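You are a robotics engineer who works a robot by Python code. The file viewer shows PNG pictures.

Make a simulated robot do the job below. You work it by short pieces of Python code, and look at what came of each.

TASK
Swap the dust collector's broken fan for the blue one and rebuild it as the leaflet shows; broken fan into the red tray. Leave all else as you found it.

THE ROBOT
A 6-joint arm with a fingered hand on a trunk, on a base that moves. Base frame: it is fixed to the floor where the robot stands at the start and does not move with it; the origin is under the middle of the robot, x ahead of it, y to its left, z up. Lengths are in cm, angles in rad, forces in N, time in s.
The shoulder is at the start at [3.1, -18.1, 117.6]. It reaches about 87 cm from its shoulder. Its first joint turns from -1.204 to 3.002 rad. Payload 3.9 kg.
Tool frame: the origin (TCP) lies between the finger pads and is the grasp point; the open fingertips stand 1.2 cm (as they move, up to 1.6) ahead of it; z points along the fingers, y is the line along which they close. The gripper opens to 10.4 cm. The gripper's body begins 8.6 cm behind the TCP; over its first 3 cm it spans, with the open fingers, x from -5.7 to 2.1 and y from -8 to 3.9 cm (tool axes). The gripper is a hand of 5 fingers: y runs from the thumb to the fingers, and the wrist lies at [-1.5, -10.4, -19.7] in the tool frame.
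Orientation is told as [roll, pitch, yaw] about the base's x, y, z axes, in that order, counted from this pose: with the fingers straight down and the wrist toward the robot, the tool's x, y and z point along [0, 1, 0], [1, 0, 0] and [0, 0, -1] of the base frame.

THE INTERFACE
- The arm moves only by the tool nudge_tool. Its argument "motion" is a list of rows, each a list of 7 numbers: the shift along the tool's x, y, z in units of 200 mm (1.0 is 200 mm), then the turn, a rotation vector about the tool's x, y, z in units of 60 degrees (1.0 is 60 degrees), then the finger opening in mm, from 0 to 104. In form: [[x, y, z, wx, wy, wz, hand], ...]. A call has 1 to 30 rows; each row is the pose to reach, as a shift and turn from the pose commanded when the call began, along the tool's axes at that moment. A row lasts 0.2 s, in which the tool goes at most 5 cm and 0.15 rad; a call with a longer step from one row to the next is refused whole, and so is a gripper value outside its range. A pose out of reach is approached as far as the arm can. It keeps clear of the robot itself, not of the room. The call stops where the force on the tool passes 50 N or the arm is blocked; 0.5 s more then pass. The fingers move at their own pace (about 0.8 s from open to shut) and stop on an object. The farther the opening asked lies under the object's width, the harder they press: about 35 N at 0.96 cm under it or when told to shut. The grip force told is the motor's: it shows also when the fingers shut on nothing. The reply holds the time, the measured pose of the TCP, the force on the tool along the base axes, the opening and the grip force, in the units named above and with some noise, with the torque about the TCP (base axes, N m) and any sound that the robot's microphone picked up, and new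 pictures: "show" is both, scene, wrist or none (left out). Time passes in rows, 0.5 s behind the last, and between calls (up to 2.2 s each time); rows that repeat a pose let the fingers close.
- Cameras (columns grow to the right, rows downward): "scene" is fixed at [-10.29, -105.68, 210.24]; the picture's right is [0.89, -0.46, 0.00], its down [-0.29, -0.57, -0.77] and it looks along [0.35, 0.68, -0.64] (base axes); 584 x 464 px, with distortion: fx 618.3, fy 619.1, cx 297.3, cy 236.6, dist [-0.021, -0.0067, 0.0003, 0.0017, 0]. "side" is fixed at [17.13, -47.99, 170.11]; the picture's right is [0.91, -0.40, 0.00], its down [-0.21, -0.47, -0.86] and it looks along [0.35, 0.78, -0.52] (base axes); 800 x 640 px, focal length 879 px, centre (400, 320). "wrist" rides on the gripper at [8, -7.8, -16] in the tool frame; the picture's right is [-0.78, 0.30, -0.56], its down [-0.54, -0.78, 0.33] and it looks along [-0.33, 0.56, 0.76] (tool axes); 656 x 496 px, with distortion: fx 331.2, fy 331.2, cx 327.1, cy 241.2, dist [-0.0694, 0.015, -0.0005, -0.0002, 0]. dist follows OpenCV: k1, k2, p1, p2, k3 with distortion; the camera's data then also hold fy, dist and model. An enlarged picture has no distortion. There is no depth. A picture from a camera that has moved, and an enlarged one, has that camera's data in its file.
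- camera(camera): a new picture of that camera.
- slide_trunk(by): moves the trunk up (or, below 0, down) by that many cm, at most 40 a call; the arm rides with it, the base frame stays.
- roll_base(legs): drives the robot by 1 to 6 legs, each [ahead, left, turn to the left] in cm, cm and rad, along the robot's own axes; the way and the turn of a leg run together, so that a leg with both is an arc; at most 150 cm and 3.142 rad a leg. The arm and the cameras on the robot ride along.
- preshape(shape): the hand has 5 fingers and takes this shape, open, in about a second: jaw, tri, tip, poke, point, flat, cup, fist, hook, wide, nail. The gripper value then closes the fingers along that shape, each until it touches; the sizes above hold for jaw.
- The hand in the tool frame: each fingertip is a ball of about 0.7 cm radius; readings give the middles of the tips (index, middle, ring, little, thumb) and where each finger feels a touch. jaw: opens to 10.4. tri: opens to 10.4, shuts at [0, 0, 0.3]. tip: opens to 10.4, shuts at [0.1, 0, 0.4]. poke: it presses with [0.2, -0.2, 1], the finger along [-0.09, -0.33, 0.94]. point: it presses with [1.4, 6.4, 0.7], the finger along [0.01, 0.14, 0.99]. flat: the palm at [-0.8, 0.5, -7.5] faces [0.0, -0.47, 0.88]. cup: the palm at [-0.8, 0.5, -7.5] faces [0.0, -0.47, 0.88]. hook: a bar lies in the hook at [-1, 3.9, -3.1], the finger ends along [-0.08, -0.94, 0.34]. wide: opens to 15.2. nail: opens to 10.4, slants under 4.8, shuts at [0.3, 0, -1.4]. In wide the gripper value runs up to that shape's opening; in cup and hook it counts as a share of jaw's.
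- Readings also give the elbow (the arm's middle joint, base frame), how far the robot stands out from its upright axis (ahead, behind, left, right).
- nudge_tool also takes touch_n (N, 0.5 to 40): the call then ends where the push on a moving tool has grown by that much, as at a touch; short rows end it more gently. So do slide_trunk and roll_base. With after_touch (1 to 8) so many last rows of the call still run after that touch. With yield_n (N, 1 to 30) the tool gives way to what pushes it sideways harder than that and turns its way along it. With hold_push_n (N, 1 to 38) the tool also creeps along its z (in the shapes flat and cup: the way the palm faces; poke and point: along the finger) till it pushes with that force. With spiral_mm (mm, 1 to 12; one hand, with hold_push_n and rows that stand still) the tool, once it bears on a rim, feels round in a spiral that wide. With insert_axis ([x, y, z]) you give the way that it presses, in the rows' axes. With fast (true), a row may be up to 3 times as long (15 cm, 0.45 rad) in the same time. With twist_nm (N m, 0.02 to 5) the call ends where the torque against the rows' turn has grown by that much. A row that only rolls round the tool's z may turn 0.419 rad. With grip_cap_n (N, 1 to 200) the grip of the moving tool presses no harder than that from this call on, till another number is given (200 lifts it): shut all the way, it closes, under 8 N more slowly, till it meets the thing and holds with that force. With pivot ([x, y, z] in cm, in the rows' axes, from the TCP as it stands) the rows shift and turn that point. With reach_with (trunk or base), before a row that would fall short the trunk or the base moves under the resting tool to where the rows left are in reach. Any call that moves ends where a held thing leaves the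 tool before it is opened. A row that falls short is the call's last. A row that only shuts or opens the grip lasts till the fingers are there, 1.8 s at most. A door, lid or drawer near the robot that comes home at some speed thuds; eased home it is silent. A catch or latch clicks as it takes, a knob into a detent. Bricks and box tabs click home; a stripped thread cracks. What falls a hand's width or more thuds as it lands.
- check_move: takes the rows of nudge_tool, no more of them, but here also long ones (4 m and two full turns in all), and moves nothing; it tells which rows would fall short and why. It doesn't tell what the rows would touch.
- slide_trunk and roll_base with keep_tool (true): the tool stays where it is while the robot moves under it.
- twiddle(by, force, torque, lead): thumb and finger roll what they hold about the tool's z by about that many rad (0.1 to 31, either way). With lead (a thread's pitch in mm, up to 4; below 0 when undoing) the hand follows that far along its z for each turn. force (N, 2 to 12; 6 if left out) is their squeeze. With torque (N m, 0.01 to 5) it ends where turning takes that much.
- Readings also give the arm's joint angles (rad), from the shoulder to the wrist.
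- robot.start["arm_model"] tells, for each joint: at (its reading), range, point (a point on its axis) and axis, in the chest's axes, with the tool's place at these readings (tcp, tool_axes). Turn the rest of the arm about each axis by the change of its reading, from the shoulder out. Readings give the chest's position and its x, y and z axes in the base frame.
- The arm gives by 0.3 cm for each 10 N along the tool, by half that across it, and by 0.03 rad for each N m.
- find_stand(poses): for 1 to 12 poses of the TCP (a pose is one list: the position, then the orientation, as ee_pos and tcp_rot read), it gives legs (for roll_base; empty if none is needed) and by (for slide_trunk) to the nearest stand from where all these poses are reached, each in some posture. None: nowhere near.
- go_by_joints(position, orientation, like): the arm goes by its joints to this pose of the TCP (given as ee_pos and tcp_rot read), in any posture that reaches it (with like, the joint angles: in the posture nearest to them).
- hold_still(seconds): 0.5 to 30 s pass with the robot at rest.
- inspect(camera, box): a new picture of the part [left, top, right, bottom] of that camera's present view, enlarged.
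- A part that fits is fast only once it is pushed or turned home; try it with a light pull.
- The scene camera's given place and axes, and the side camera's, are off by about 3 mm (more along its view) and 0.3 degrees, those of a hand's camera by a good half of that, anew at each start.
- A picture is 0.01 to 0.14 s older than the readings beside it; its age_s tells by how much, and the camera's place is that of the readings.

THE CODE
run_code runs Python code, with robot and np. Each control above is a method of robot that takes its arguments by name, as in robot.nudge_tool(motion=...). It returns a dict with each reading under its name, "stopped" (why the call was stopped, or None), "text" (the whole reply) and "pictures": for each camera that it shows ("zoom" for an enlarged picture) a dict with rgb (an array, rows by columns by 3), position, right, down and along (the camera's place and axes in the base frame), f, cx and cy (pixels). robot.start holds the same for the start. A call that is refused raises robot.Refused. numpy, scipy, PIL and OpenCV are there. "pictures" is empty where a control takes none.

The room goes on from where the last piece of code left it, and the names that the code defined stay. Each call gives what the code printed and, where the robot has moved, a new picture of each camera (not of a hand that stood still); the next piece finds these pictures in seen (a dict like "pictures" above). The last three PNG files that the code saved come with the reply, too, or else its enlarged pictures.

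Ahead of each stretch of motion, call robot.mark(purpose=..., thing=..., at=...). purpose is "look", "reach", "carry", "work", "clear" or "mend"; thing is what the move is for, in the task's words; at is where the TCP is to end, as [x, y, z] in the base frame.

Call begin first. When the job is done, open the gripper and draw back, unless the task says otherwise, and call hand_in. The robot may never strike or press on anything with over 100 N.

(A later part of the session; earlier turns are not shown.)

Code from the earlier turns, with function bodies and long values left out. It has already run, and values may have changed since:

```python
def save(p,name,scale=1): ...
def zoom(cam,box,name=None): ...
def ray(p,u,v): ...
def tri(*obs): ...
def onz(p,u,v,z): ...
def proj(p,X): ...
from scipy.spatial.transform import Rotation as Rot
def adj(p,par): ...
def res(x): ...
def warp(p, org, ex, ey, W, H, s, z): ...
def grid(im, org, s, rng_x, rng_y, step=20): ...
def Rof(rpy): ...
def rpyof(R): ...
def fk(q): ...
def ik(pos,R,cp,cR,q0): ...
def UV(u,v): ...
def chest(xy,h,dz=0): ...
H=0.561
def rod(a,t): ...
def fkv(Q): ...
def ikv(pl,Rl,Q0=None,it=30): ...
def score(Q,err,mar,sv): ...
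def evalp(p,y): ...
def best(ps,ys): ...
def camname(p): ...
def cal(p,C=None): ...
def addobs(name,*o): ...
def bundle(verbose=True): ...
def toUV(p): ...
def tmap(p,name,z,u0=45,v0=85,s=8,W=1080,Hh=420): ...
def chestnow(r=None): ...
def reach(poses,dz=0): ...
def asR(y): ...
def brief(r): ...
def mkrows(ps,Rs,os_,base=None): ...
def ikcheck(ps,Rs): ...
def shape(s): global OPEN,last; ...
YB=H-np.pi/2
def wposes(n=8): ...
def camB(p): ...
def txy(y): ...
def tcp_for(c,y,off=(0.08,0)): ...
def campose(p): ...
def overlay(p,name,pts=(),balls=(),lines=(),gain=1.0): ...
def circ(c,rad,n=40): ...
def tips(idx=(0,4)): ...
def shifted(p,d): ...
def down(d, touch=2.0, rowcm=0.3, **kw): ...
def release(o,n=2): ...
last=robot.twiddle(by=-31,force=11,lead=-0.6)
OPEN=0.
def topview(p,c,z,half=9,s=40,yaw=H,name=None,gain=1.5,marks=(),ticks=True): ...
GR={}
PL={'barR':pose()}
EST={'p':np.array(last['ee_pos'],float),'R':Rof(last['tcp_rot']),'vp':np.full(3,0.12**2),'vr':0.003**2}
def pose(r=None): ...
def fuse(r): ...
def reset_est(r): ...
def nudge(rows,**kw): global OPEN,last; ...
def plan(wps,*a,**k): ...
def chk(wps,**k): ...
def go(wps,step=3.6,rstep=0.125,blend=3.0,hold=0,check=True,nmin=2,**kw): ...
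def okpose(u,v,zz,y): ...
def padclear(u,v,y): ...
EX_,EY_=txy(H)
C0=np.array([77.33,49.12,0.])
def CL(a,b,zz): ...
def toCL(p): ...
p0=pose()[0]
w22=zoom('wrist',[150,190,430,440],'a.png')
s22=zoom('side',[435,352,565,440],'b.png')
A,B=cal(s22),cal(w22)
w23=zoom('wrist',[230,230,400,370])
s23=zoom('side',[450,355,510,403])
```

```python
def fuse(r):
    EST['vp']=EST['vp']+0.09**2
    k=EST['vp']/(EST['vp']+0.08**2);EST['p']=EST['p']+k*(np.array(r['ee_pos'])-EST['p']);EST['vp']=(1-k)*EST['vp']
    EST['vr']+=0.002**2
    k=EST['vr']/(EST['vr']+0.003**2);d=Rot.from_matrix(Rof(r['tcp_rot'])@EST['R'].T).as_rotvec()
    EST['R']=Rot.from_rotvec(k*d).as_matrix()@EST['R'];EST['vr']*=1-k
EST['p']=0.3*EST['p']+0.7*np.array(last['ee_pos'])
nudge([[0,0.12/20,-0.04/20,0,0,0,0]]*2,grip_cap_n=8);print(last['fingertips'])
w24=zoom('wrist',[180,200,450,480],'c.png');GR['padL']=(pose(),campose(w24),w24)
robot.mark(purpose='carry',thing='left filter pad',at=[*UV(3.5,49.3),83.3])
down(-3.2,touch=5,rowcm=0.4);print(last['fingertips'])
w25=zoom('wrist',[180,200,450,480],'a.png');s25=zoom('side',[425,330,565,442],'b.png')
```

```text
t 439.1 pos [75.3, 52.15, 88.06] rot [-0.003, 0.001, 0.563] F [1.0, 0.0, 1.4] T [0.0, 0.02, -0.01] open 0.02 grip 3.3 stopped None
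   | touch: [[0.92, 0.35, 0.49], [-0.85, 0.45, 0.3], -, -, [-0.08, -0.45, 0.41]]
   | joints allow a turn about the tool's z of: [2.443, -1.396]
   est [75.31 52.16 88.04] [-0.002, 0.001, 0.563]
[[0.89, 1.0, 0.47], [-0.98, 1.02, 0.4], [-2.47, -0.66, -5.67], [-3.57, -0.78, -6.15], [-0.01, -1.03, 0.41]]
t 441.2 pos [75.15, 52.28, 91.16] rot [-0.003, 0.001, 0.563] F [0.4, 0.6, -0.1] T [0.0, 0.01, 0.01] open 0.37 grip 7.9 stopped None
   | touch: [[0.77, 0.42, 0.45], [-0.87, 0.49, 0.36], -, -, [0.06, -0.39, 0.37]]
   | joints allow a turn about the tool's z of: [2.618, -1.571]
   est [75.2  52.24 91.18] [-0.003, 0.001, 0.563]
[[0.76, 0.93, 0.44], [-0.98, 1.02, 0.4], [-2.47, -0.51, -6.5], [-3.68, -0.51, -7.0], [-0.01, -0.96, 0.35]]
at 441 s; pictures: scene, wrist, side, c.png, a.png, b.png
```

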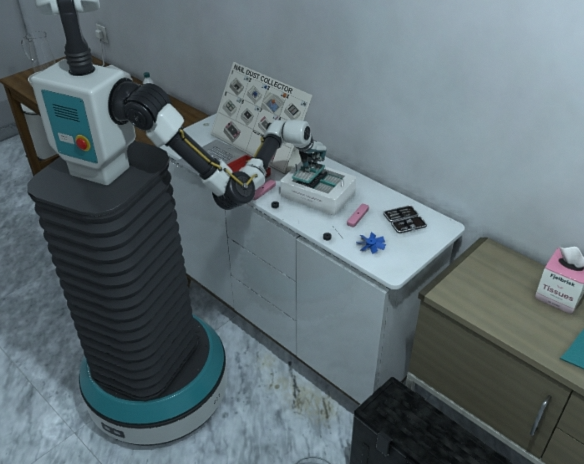

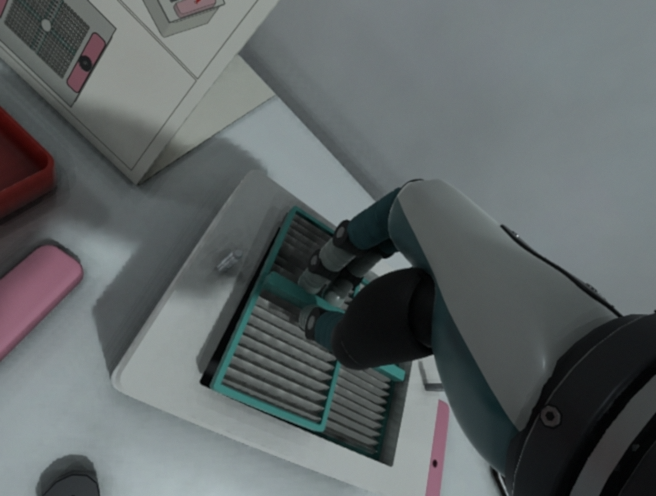

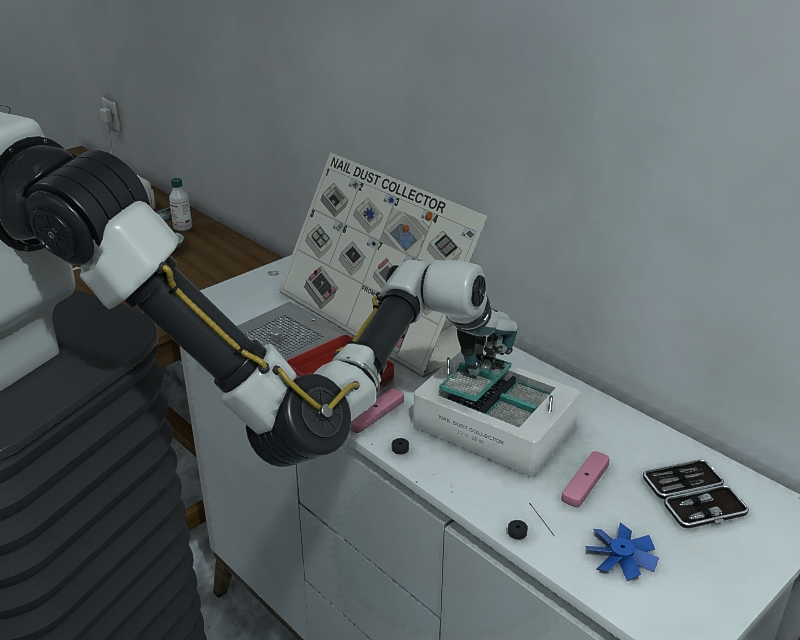

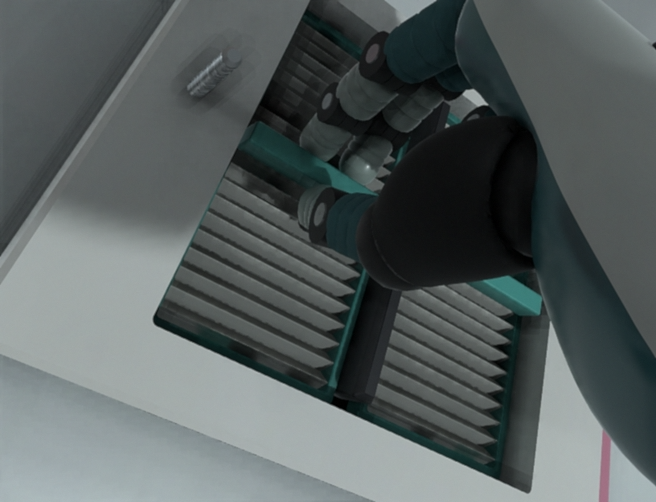

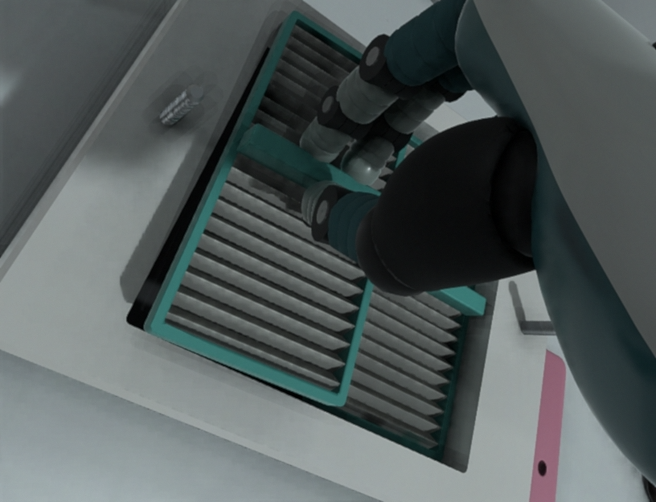

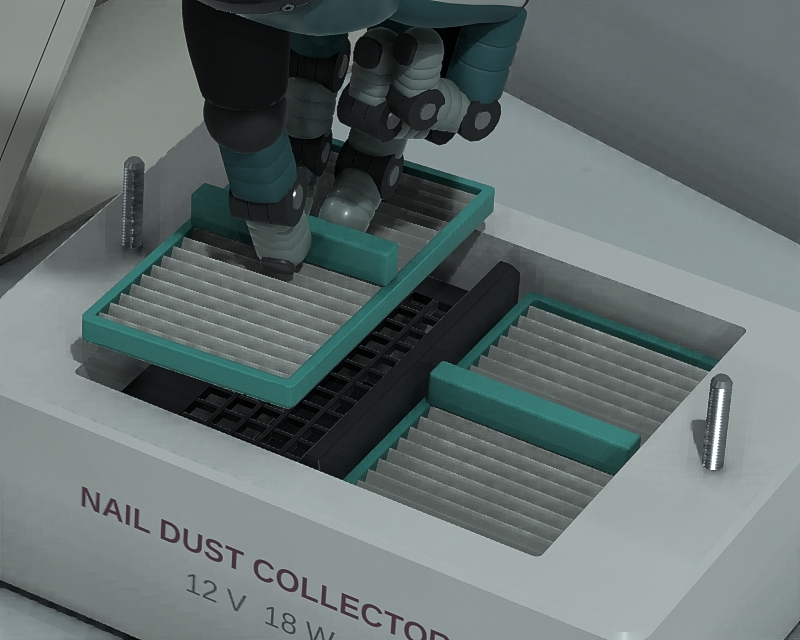

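```python
PPL=UV(3.55,49.3)
robot.mark(purpose='carry',thing='left filter pad',at=[*PPL,83.6])
p0=pose()[0]
go([([p0[0],p0[1],94.8],None,None),([*UV(12,20),94.6],1.0,None),([*UV(7,42),90.5],2.0,None),([*PPL,88.5],2.3,None),([*PPL,85.0],None,None)],step=3.4,rstep=0.12,blend=2.5)
s26=zoom('side',[200,290,360,418],'a.png');w26=zoom('wrist',[150,170,480,480],'b.png');print(toUV(pose()[0]))
```

```text
t 445.2 pos [49.85, 84.66, 85.05] rot [-0.001, -0.008, 2.297] F [0.0, 0.2, 0.0] T [0.01, 0.02, 0.01] open 0.41 grip 8.2 stopped None
   | touch: [[0.73, 0.29, 0.37], [-1.02, 0.51, 0.43], -, -, [-0.06, -0.41, 0.35]]
   | joints allow a turn about the tool's z of: [0.0, -0.873]
   est [49.82 84.64 85.05] [-0.001, -0.007, 2.297]
[ 4.08 49.49]
at 445 s; pictures: scene, wrist, side, a.png, b.png
```

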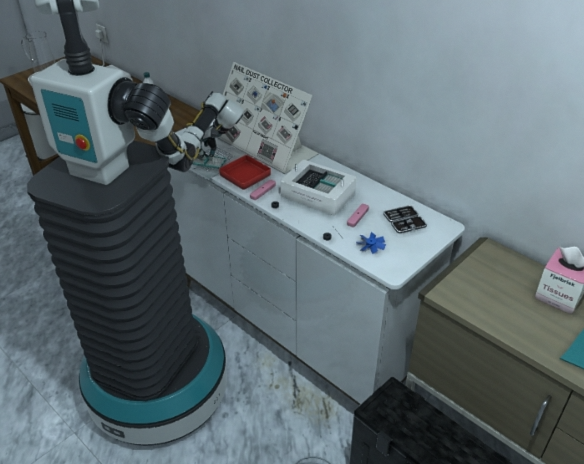

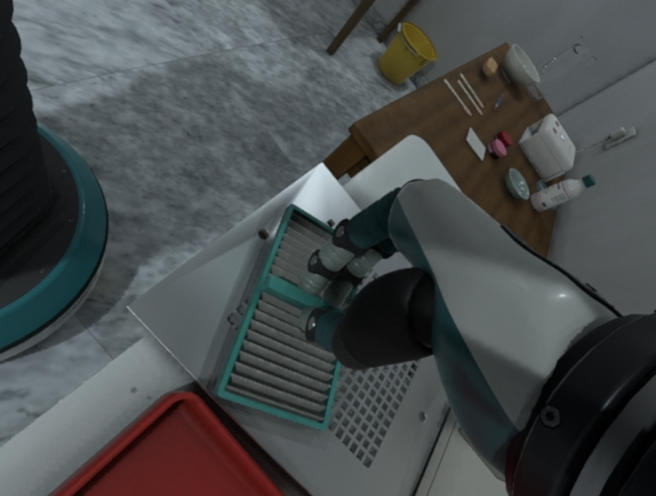

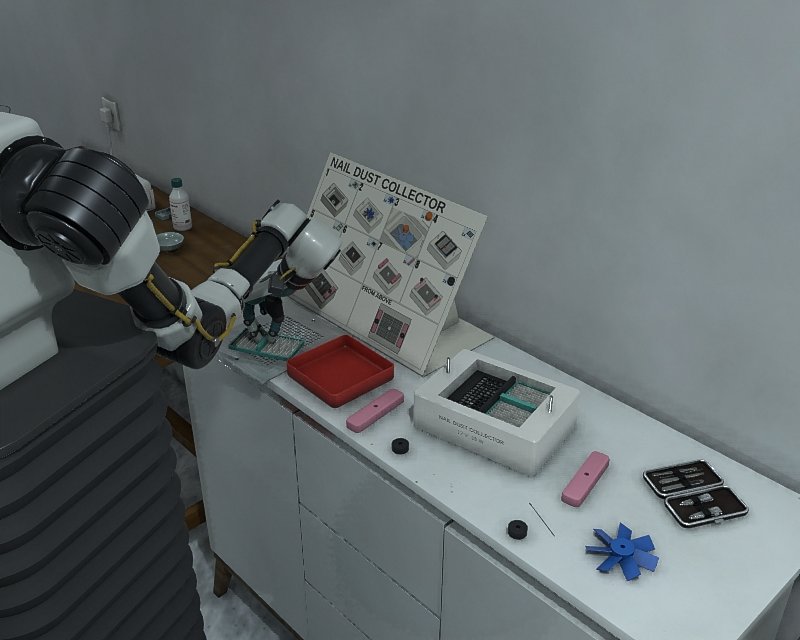

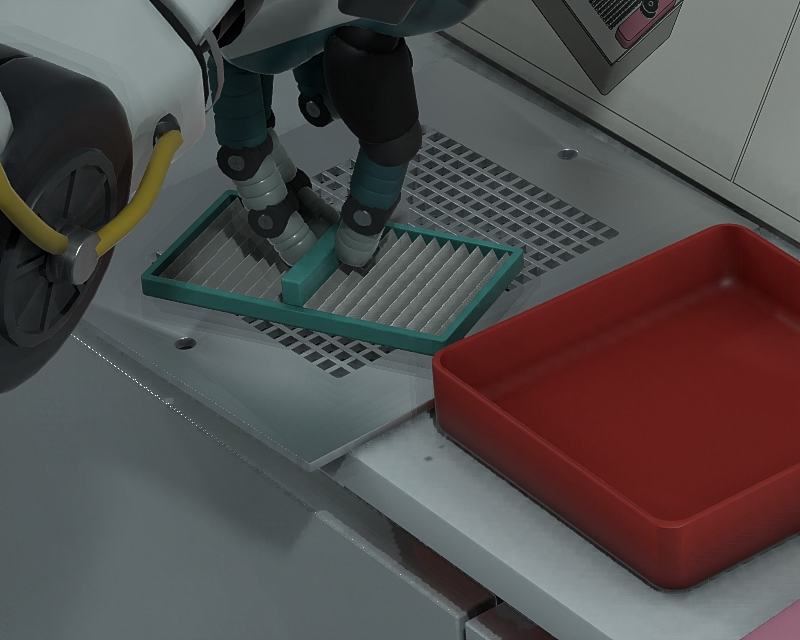

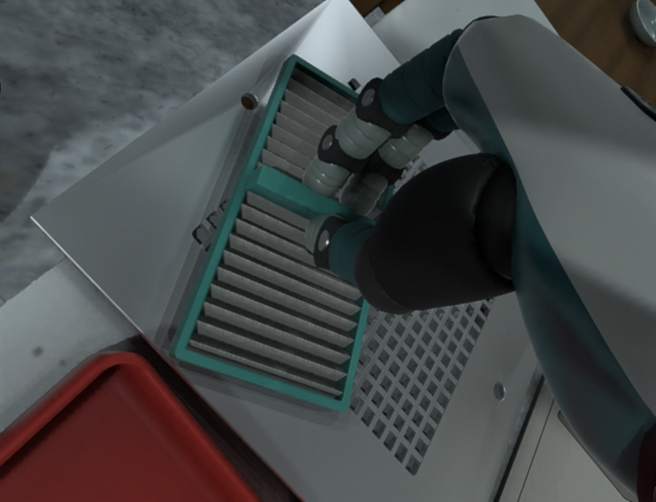

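```python
def down(d,touch=2.0,rowcm=0.3,side=(0,0,0),**kw):
    p0,Rc=pose();n=max(1,int(np.ceil(abs(d)/rowcm)))
    rows=mkrows([p0-[0,0,d*(i+1)/n]+np.array(side)*min(1,(i+1)/2) for i in range(n)],[Rc]*n,[OPEN]*n)
    return nudge(rows,touch_n=touch,**kw)
down(2.0,touch=2.0,rowcm=0.25,side=[-0.25,-0.08,0])
PL['padL']=pose();print(toUV(pose()[0]))
assert last['stopped'] and pose()[0][2]<83.9
robot.mark(purpose='clear',thing='left filter pad',at=[*PPL,88])
p0,Rc=pose();nudge(mkrows([p0+[0,0,0.1]],[Rc],[24]))
w27=zoom('wrist',[150,170,480,480],'c.png')
robot.mark(purpose='reach',thing='right filter pad',at=CL(-2.8,0,88.0).tolist())
p0=pose()[0]
go([([p0[0]+0.3,p0[1]-0.3,88],None,None),([*UV(10,35),93],1.5,None),(CL(4,-1,94.8),0.7,None),(CL(-2.75,0,94),H,22),(CL(-2.75,0,90.0),H,22)],blend=2.5)
print(toCL(pose()[0]))
w28=zoom('wrist',[150,190,430,440],'a.png');s28=zoom('side',[460,340,580,436],'b.png')
```

```text
t 447.3 pos [49.39, 84.45, 83.5] rot [-0.001, -0.008, 2.297] F [0.5, 0.3, 0.2] T [0.0, 0.0, -0.01] open 0.24 grip 7.8 stopped stopped in row 8: the force on the tool changed by as much as was asked; the commanded pose now lies on the row's line, as far along as the tool got
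   | touch: [[0.89, 0.45, 0.43], [-1.0, 0.51, 0.35], -, -, [0.04, -0.43, 0.38]]
   | joints allow a turn about the tool's z of: [0.0, -0.873]
   | stopped in row 8: the force on the tool changed by as much as was asked; the commanded pose now lies on the row's line, as far along as the tool got
   est [49.44 84.48 83.5 ] [-0.001, -0.008, 2.297]
[ 3.67 49.46]
t 448.8 pos [49.34, 84.49, 83.51] rot [-0.003, -0.008, 2.297] F [0.7, -0.5, 0.1] T [-0.01, 0.0, 0.0] open 2.41 grip 0.0 stopped None
   | joints allow a turn about the tool's z of: [0.0, -0.873]
   est [49.37 84.49 83.54] [-0.002, -0.008, 2.297]
t 453.1 pos [78.52, 46.52, 90.35] rot [0.001, 0.001, 0.567] F [0.3, -0.4, 0.4] T [-0.04, -0.02, -0.02] open 2.21 grip 0.0 stopped None
   | joints allow a turn about the tool's z of: [2.269, -1.047]
   est [78.53 46.53 90.33] [0.001, 0.001, 0.566]
[-2.83 -0.36 90.33]
at 453 s; pictures: scene, wrist, side, c.png, a.png, b.png
```

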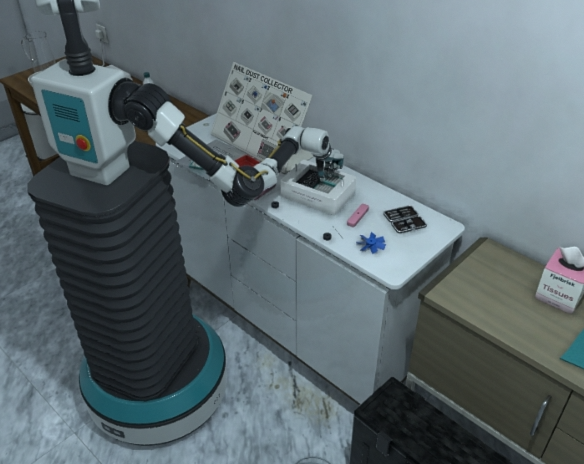

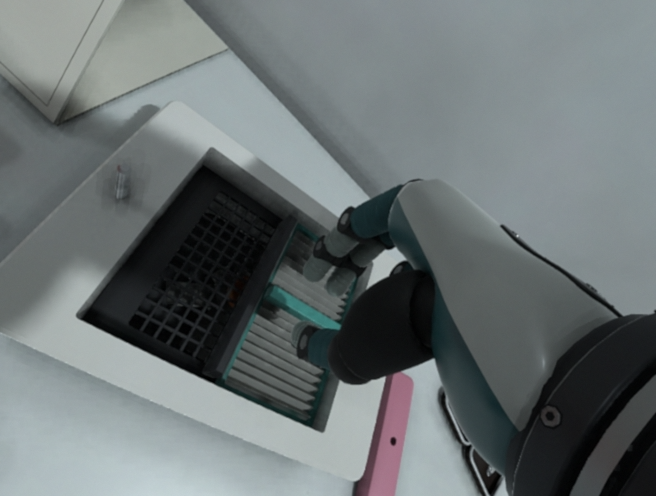

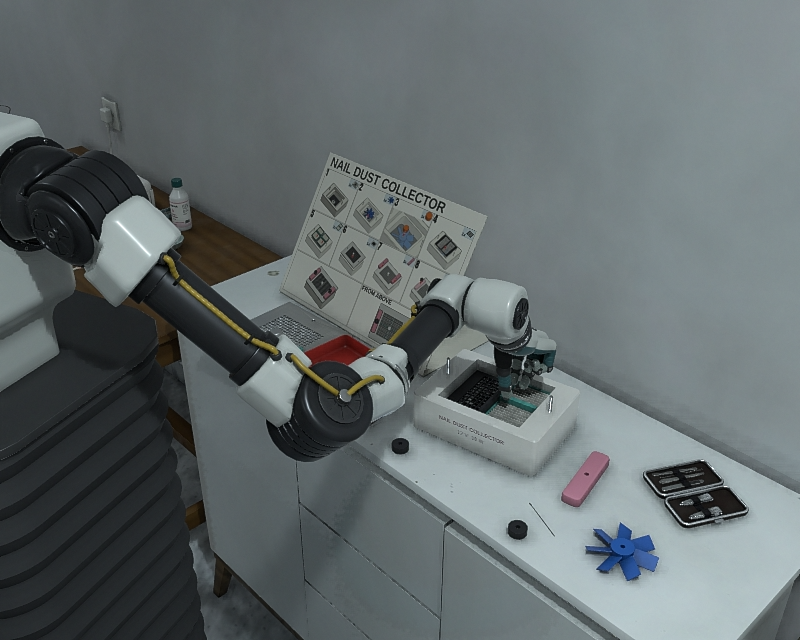

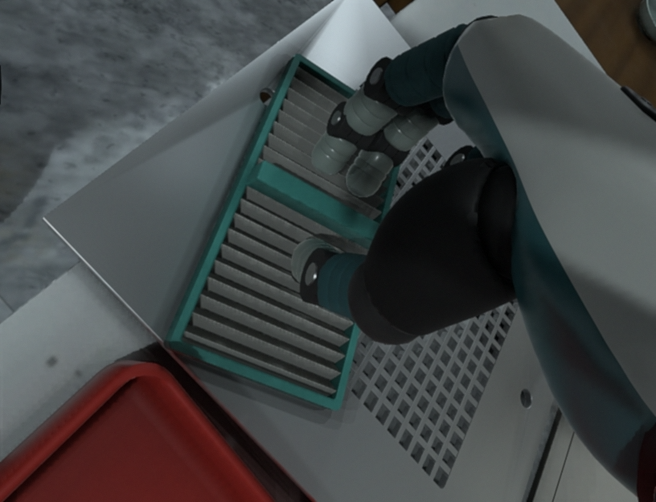

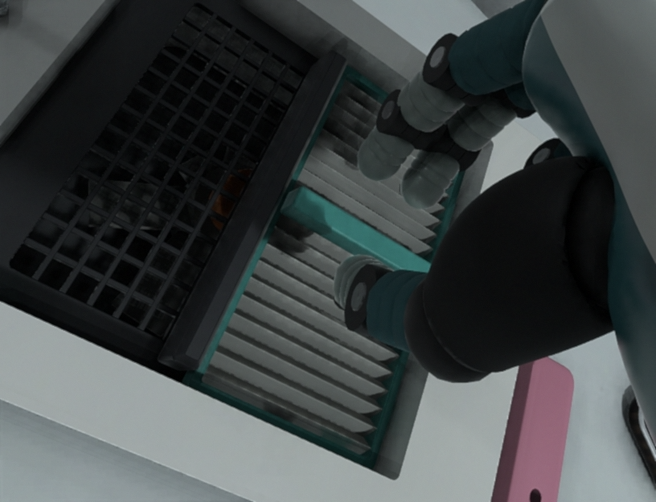

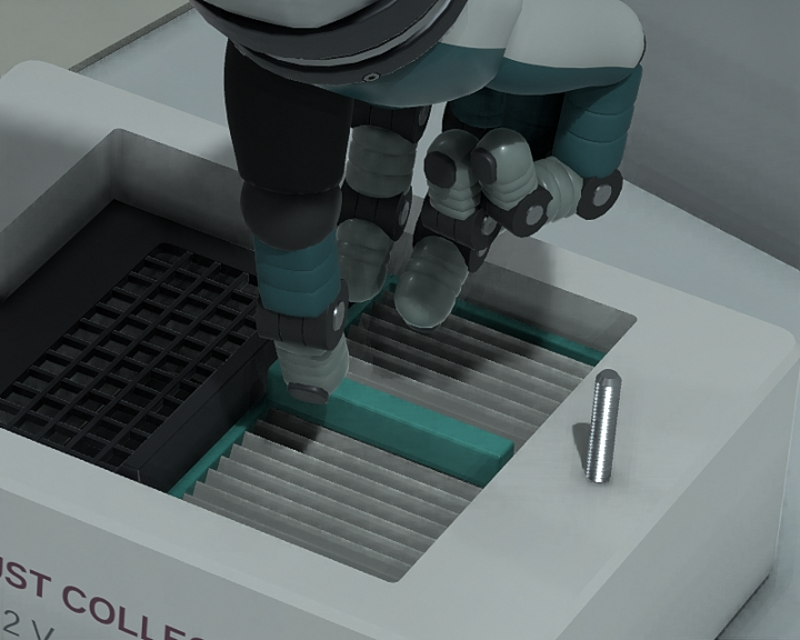

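```python
robot.mark(purpose='reach',thing='right filter pad',at=CL(-3.5,0,88.0).tolist())
p0=pose()[0];tg=CL(-3.5,0,0);sd=tg-p0;sd[2]=0
down(2.8,touch=1.8,rowcm=0.3,side=sd);print(toCL(pose()[0]))
assert last['stopped'] and pose()[0][2]<88.3
b_=toCL(pose()[0])[1]
nudge([[0,float(np.clip(-b_,-0.15,0.15))/20,-0.04/20,0,0,0,0]]*2,grip_cap_n=8);print(last['fingertips'])
w29=zoom('wrist',[180,200,450,480],'c.png');GR['padR']=(pose(),campose(w29),w29);print(toCL(pose()[0]))
robot.mark(purpose='carry',thing='right filter pad',at=[*UV(13.1,50),83.5])
down(-3.2,touch=5,rowcm=0.4);print(last['fingertips'])
w30=zoom('wrist',[180,200,450,480],'a.png');s30=zoom('side',[455,330,595,442],'b.png')
```

```text
t 455.6 pos [79.49, 46.15, 87.99] rot [-0.001, 0.001, 0.567] F [0.5, 0.3, 0.7] T [0.0, -0.02, -0.02] open 2.2 grip 0.0 stopped stopped in row 10: the force on the tool changed by as much as was asked; the commanded pose now lies on the row's line, as far along as the tool got
   | joints allow a turn about the tool's z of: [2.094, -0.873]
   | stopped in row 10: the force on the tool changed by as much as was asked; the commanded pose now lies on the row's line, as far along as the tool got
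   est [79.49 46.15 87.99] [-0.001, 0.001, 0.567]
[-3.66  0.25 87.99]
t 456.5 pos [79.42, 46.09, 88.0] rot [-0.001, -0.001, 0.567] F [0.5, -0.7, 1.4] T [-0.01, 0.02, 0.02] open 0.11 grip 0.0 stopped None
   | touch: [[0.86, 0.38, 0.4], [-0.93, 0.25, 0.34], -, -, [0.05, -0.53, 0.37]]
   | joints allow a turn about the tool's z of: [2.094, -0.873]
   est [79.41 46.09 88.01] [-0.001, -0.0, 0.567]
[[0.9, 1.02, 0.34], [-0.89, 0.91, 0.45], [-2.46, -0.63, -5.68], [-3.59, -0.81, -6.22], [0.07, -1.09, 0.44]]
[-3.67  0.15 88.01]
t 458.5 pos [79.42, 46.24, 91.37] rot [-0.001, -0.001, 0.567] F [0.6, 0.2, -0.4] T [-0.01, -0.01, 0.01] open 0.0 grip 8.0 stopped None
   | touch: [[0.94, 0.52, 0.39], [-0.77, 0.46, 0.46], -, -, [0.06, -0.3, 0.42]]
   | joints allow a turn about the tool's z of: [2.269, -1.047]
   est [79.42 46.19 91.32] [-0.001, -0.001, 0.567]
[[0.9, 1.02, 0.34], [-0.76, 0.94, 0.31], [-2.49, -0.46, -6.41], [-3.69, -0.56, -7.06], [0.0, -0.9, 0.38]]
at 459 s; pictures: scene, wrist, side, c.png, a.png, b.png
```

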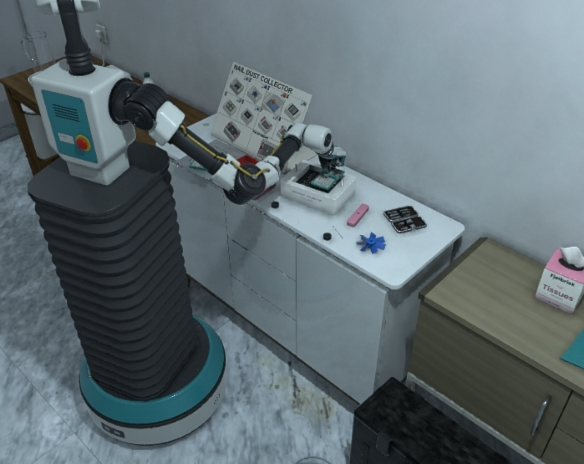

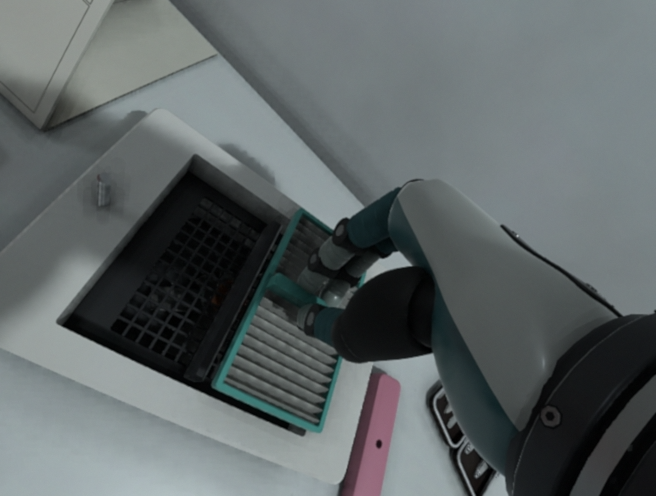

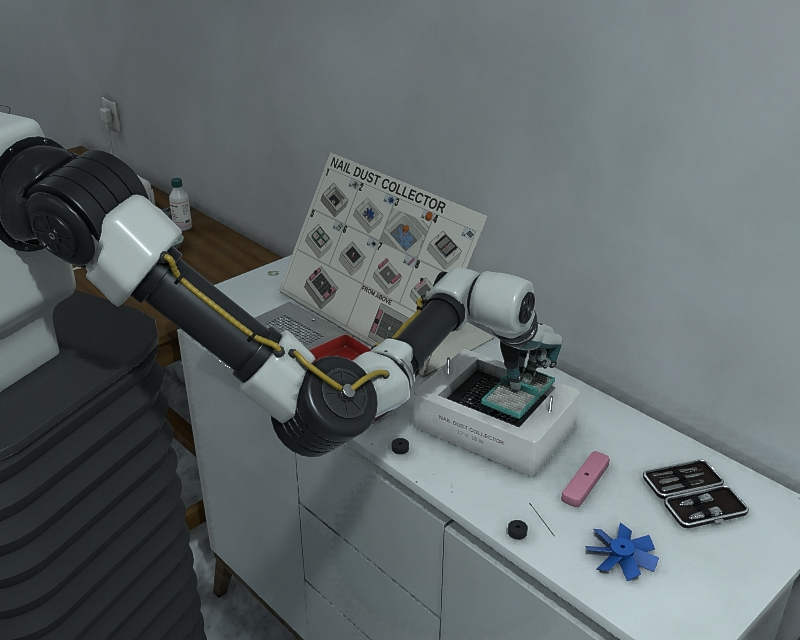

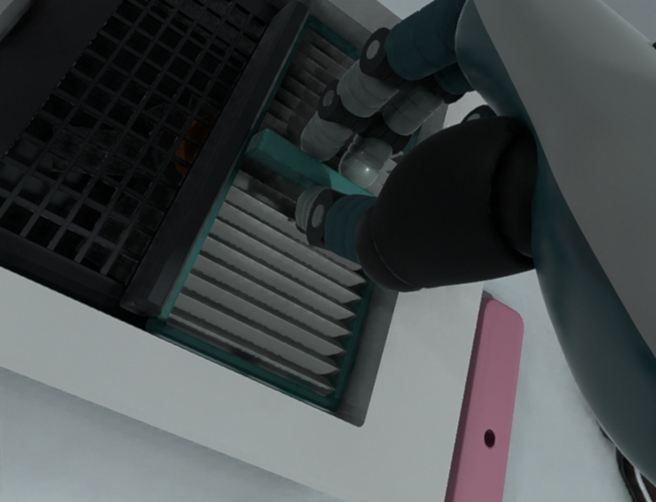

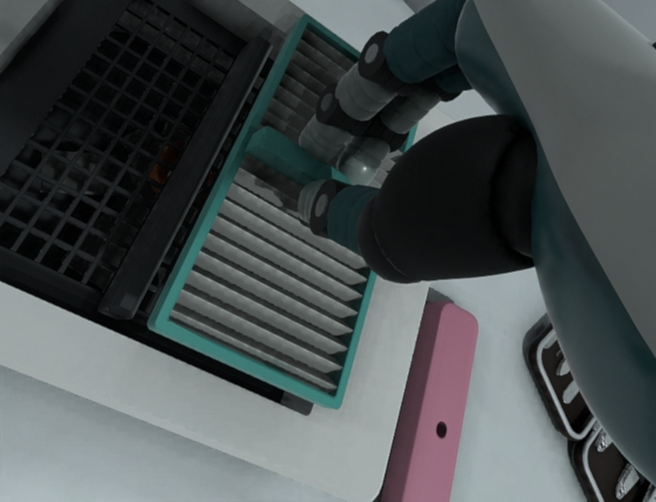

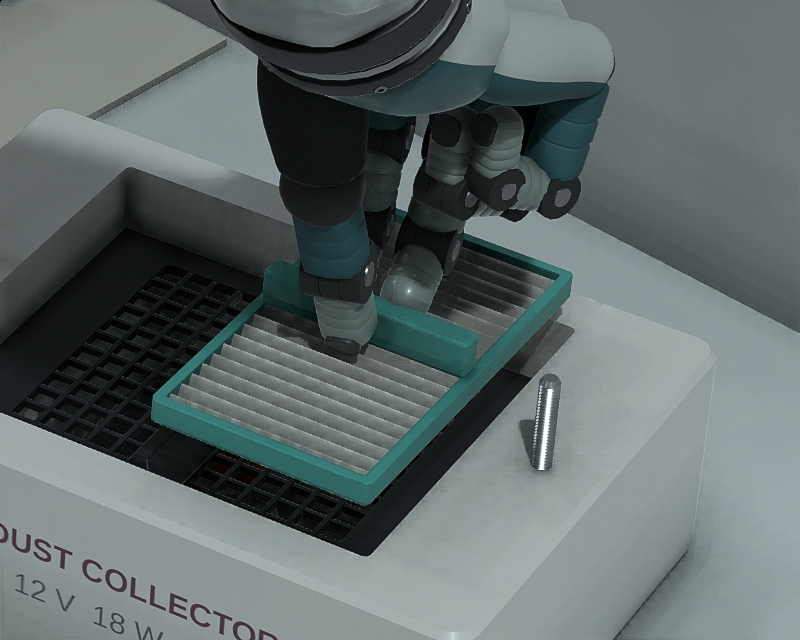

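```python
PPR=UV(13.2,50.0)
robot.mark(purpose='carry',thing='right filter pad',at=[*PPR,83.5])
p0=pose()[0]
go([(p0+[-0.8,1.0,3.4],None,None),([*UV(13,18),94.8],1.0,None),([*UV(12.5,42),91.5],1.8,None),([*PPR,88.5],1.9,None),([*PPR,85.0],None,None)],step=3.4,rstep=0.12,blend=2.5)
print(toUV(pose()[0]))
u_,v_=toUV(pose()[0]);assert 12.6<u_<14.3
down(2.0,touch=2.0,rowcm=0.25)
PL['padR']=pose();print(toUV(pose()[0]))
s31=zoom('side',[210,280,370,408],'a.png');w31=zoom('wrist',[150,170,480,480],'b.png');s31b=zoom('side',[435,352,565,440]);overlay(s31b,'c.png',gain=1.6)
```

```text
t 462.5 pos [58.66, 88.12, 84.91] rot [-0.001, 0.003, 1.895] F [0.5, 0.6, -0.5] T [-0.01, 0.03, -0.01] open 0.0 grip 8.0 stopped None
   | touch: [[0.95, 0.45, 0.38], [-0.86, 0.35, 0.42], -, -, [0.09, -0.43, 0.36]]
   | joints allow a turn about the tool's z of: [0.524, -0.349]
   est [58.64 88.12 84.92] [-0.001, 0.003, 1.896]
[13.55 49.92]
t 464.4 pos [58.45, 88.12, 83.56] rot [-0.003, 0.003, 1.895] F [0.5, -1.0, -0.6] T [-0.02, -0.03, -0.02] open 0.0 grip 8.0 stopped stopped in row 7: the force on the tool changed by as much as was asked; the commanded pose now lies on the row's line, as far along as the tool got
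   | touch: [[0.93, 0.49, 0.38], [-0.74, 0.4, 0.36], -, -, [0.09, -0.37, 0.32]]
   | joints allow a turn about the tool's z of: [0.524, -0.175]
   | stopped in row 7: the force on the tool changed by as much as was asked; the commanded pose now lies on the row's line, as far along as the tool got
   est [58.51 88.12 83.56] [-0.002, 0.003, 1.895]
[13.42 49.97]
at 464 s; pictures: scene, wrist, side, a.png, b.png, c.png
```

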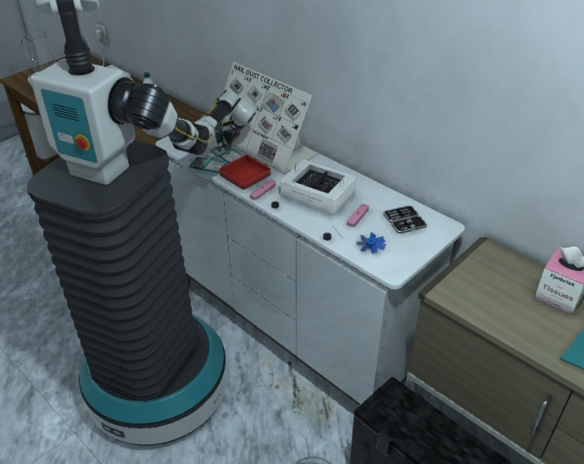

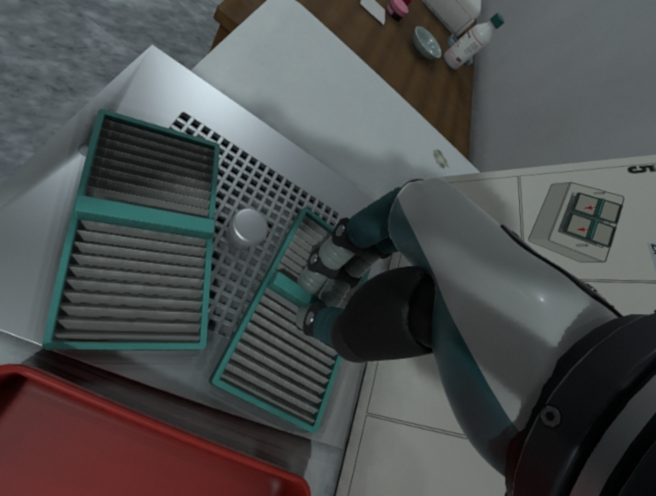

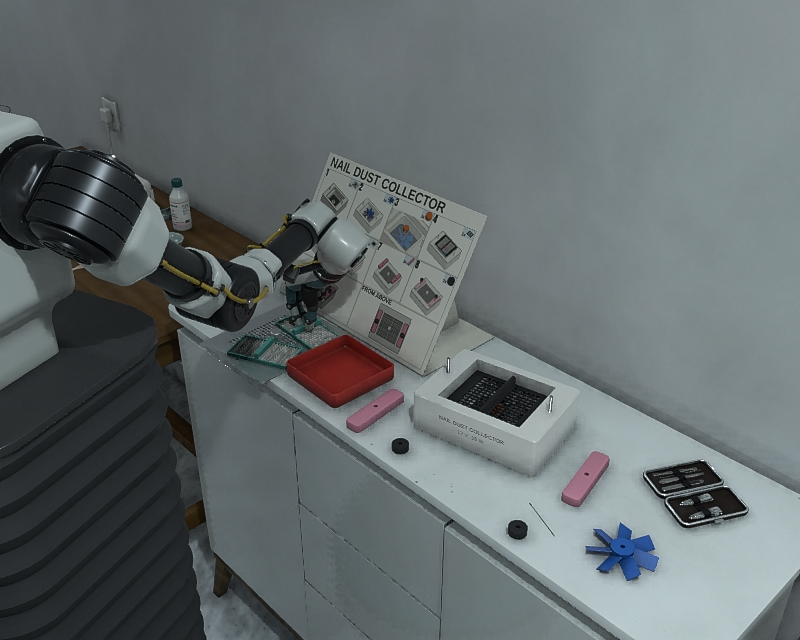

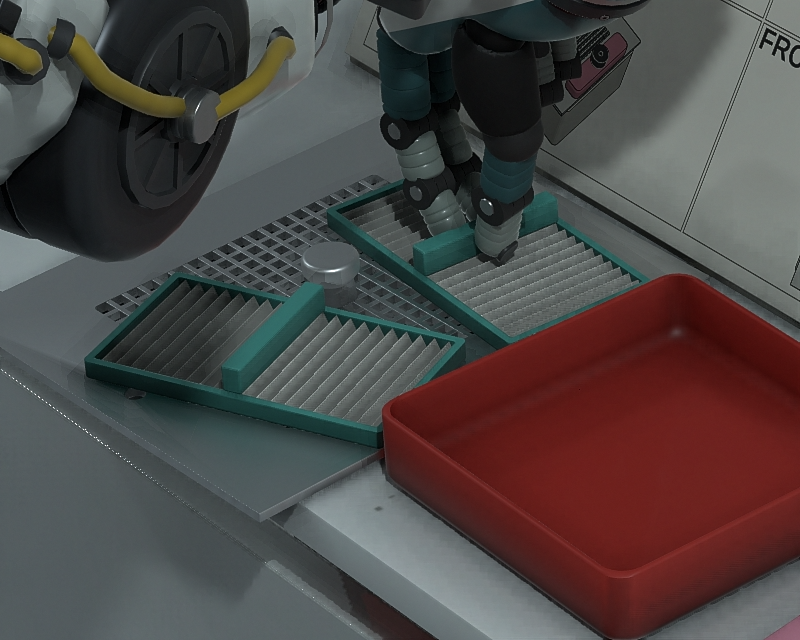

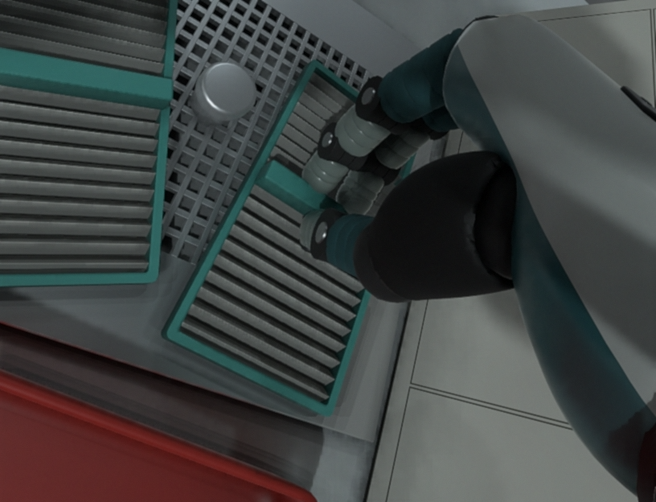

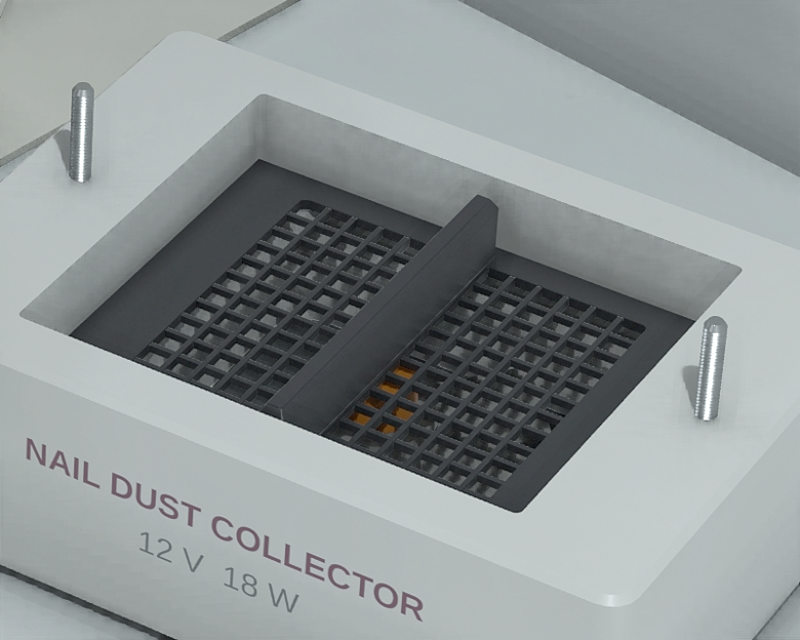

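```python
A=cal(s31b);print([toCL(onz(A,*q,88.15)) for q in((0,365),(585,590),(640,590),(300,70))])
robot.mark(purpose='clear',thing='right filter pad',at=[*PPR,88])
p0,Rc=pose();nudge(mkrows([p0+[0,0,0.1]],[Rc],[24]))
robot.mark(purpose='reach',thing='black fan guard',at=CL(0,0,87.4).tolist())
p0=pose()[0]
go([([p0[0],p0[1]-0.3,87.5],None,None),([*UV(10,32),92.5],1.1,None),(CL(4,-1.5,94.5),-0.4,None),(CL(0,0,93.3),YB,26),(CL(0,0,90.5),YB,26)],blend=2.5,rstep=0.14,step=4)
print(toCL(pose()[0]))
w32=zoom('wrist',[150,170,430,440]);overlay(w32,'a.png',gain=1.6,lines=[[CL(0,-6,87.9),CL(0,6,87.9)]]);s32=zoom('side',[435,340,565,440],'b.png')
```

```text
[array([ 6.52, -8.23, 88.15]), array([-9.81, -8.05, 88.15]), array([-10.9 ,  -7.32,  88.15]), array([ 6.82,  7.79, 88.15])]
t 465.0 pos [58.43, 88.2, 83.54] rot [-0.003, 0.003, 1.895] F [0.8, -0.4, -0.6] T [0.01, -0.04, -0.01] open 0.42 grip 0.1 stopped None
   | joints allow a turn about the tool's z of: [0.524, -0.175]
   est [58.46 88.17 83.58] [-0.003, 0.003, 1.895]
t 470.6 pos [77.29, 49.25, 90.75] rot [-0.001, 0.002, -1.007] F [0.2, -0.6, 0.5] T [-0.01, 0.0, -0.02] open 2.52 grip 0.0 stopped None
   | joints allow a turn about the tool's z of: [0.873, -2.793]
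   est [77.29 49.24 90.74] [-0.001, 0.002, -1.007]
[ 0.13  0.03 90.74]
at 471 s; pictures: scene, wrist, side, a.png, b.png
```

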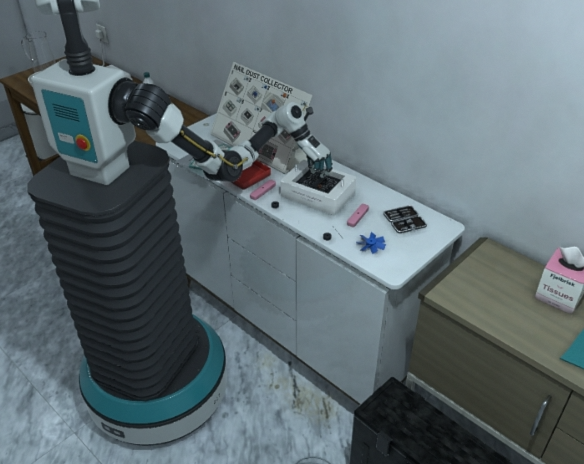

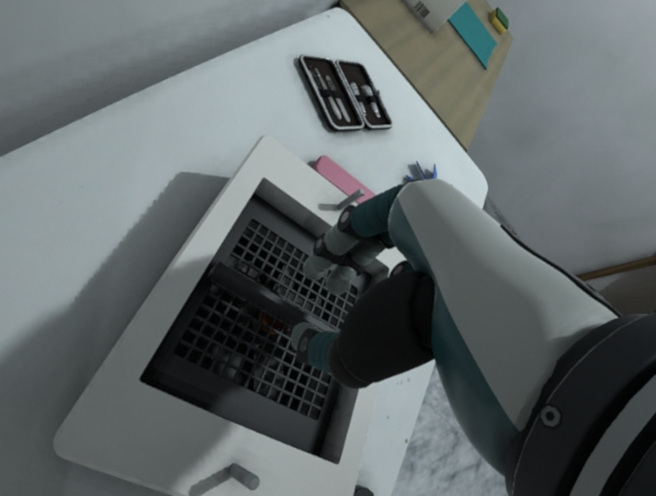

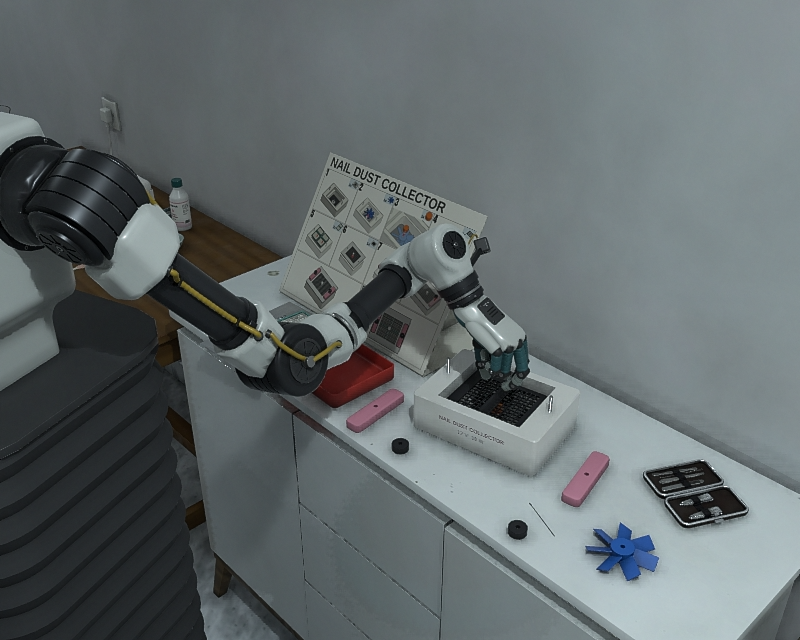

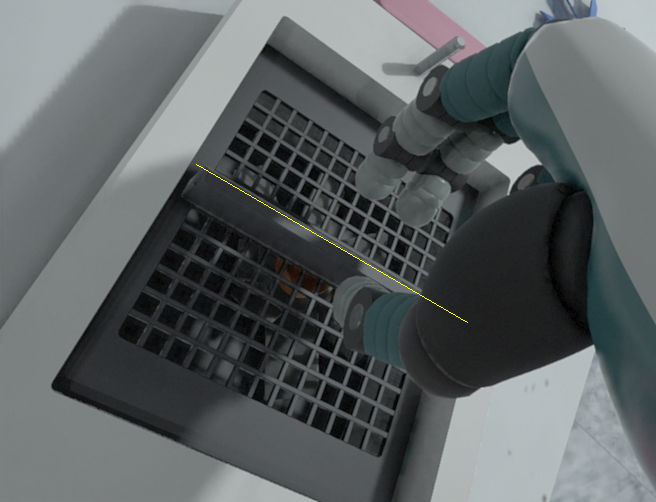

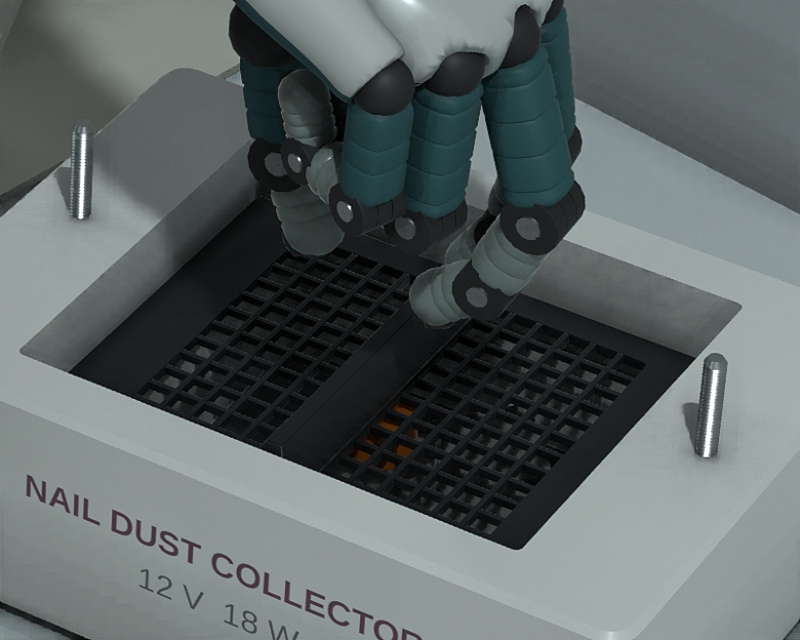

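```python
go([(CL(0,0,87.5),YB,24)],step=1.6)
print(toCL(pose()[0]))
a_=toCL(pose()[0])[0]
nudge([[0,float(np.clip(a_,-0.2,0.2))/20,0,0,0,0,0]]*3,grip_cap_n=10);print(last['fingertips'])
w33=zoom('wrist',[120,130,450,470]);overlay(w33,'c.png',gain=1.5);GR['guard']=(pose(),campose(w33),w33);print(toCL(pose()[0]))
PGU=CL(-2.3,-15.3,82.9)
robot.mark(purpose='carry',thing='black fan guard',at=PGU.tolist())
down(-3.6,touch=5,rowcm=0.4);print(last['fingertips'])
w34=zoom('wrist',[120,130,450,470]);overlay(w34,'a.png',gain=1.5);s34=zoom('side',[425,330,585,458],'b.png')
```

```text
t 472.3 pos [77.2, 49.06, 87.44] rot [0.001, 0.004, -1.014] F [0.3, -0.2, -0.5] T [-0.03, 0.0, -0.02] open 2.5 grip 0.1 stopped None
   | joints allow a turn about the tool's z of: [0.698, -2.793]
   est [77.24 49.08 87.46] [0.001, 0.002, -1.012]
[ 0.01 -0.1  87.46]
t 474.4 pos [77.24, 49.04, 87.45] rot [0.001, 0.002, -1.014] F [0.3, -0.6, -0.6] T [0.01, -0.03, 0.01] open 0.4 grip 9.9 stopped None
   | mean force: [0.38, -0.08, 0.06]
   | touch: [[0.8, 0.2, 0.4], [-0.85, 0.2, 0.44], -, -, [-0.03, -0.61, 0.26]]
   | joints allow a turn about the tool's z of: [0.698, -2.793]
   est [77.24 49.05 87.45] [0.001, 0.002, -1.013]
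[[0.83, 0.7, 0.42], [-0.96, 0.67, 0.39], [-2.53, -0.7, -6.3], [-3.66, -0.72, -6.78], [-0.02, -1.14, 0.19]]
[-0.01 -0.11 87.45]
t 476.7 pos [77.28, 48.86, 90.87] rot [0.001, 0.004, -1.014] F [0.2, 0.4, -1.1] T [-0.01, 0.0, -0.03] open 0.44 grip 10.2 stopped None
   | touch: [[0.87, 0.18, 0.45], [-0.85, 0.23, 0.37], -, -, [-0.01, -0.58, 0.32]]
   | joints allow a turn about the tool's z of: [0.873, -2.793]
   est [77.27 48.92 90.93] [0.001, 0.003, -1.014]
[[0.88, 0.68, 0.35], [-0.96, 0.67, 0.39], [-2.52, -0.48, -6.51], [-3.74, -0.63, -7.09], [-0.02, -1.14, 0.19]]
at 477 s; pictures: scene, wrist, side, c.png, a.png, b.png
```

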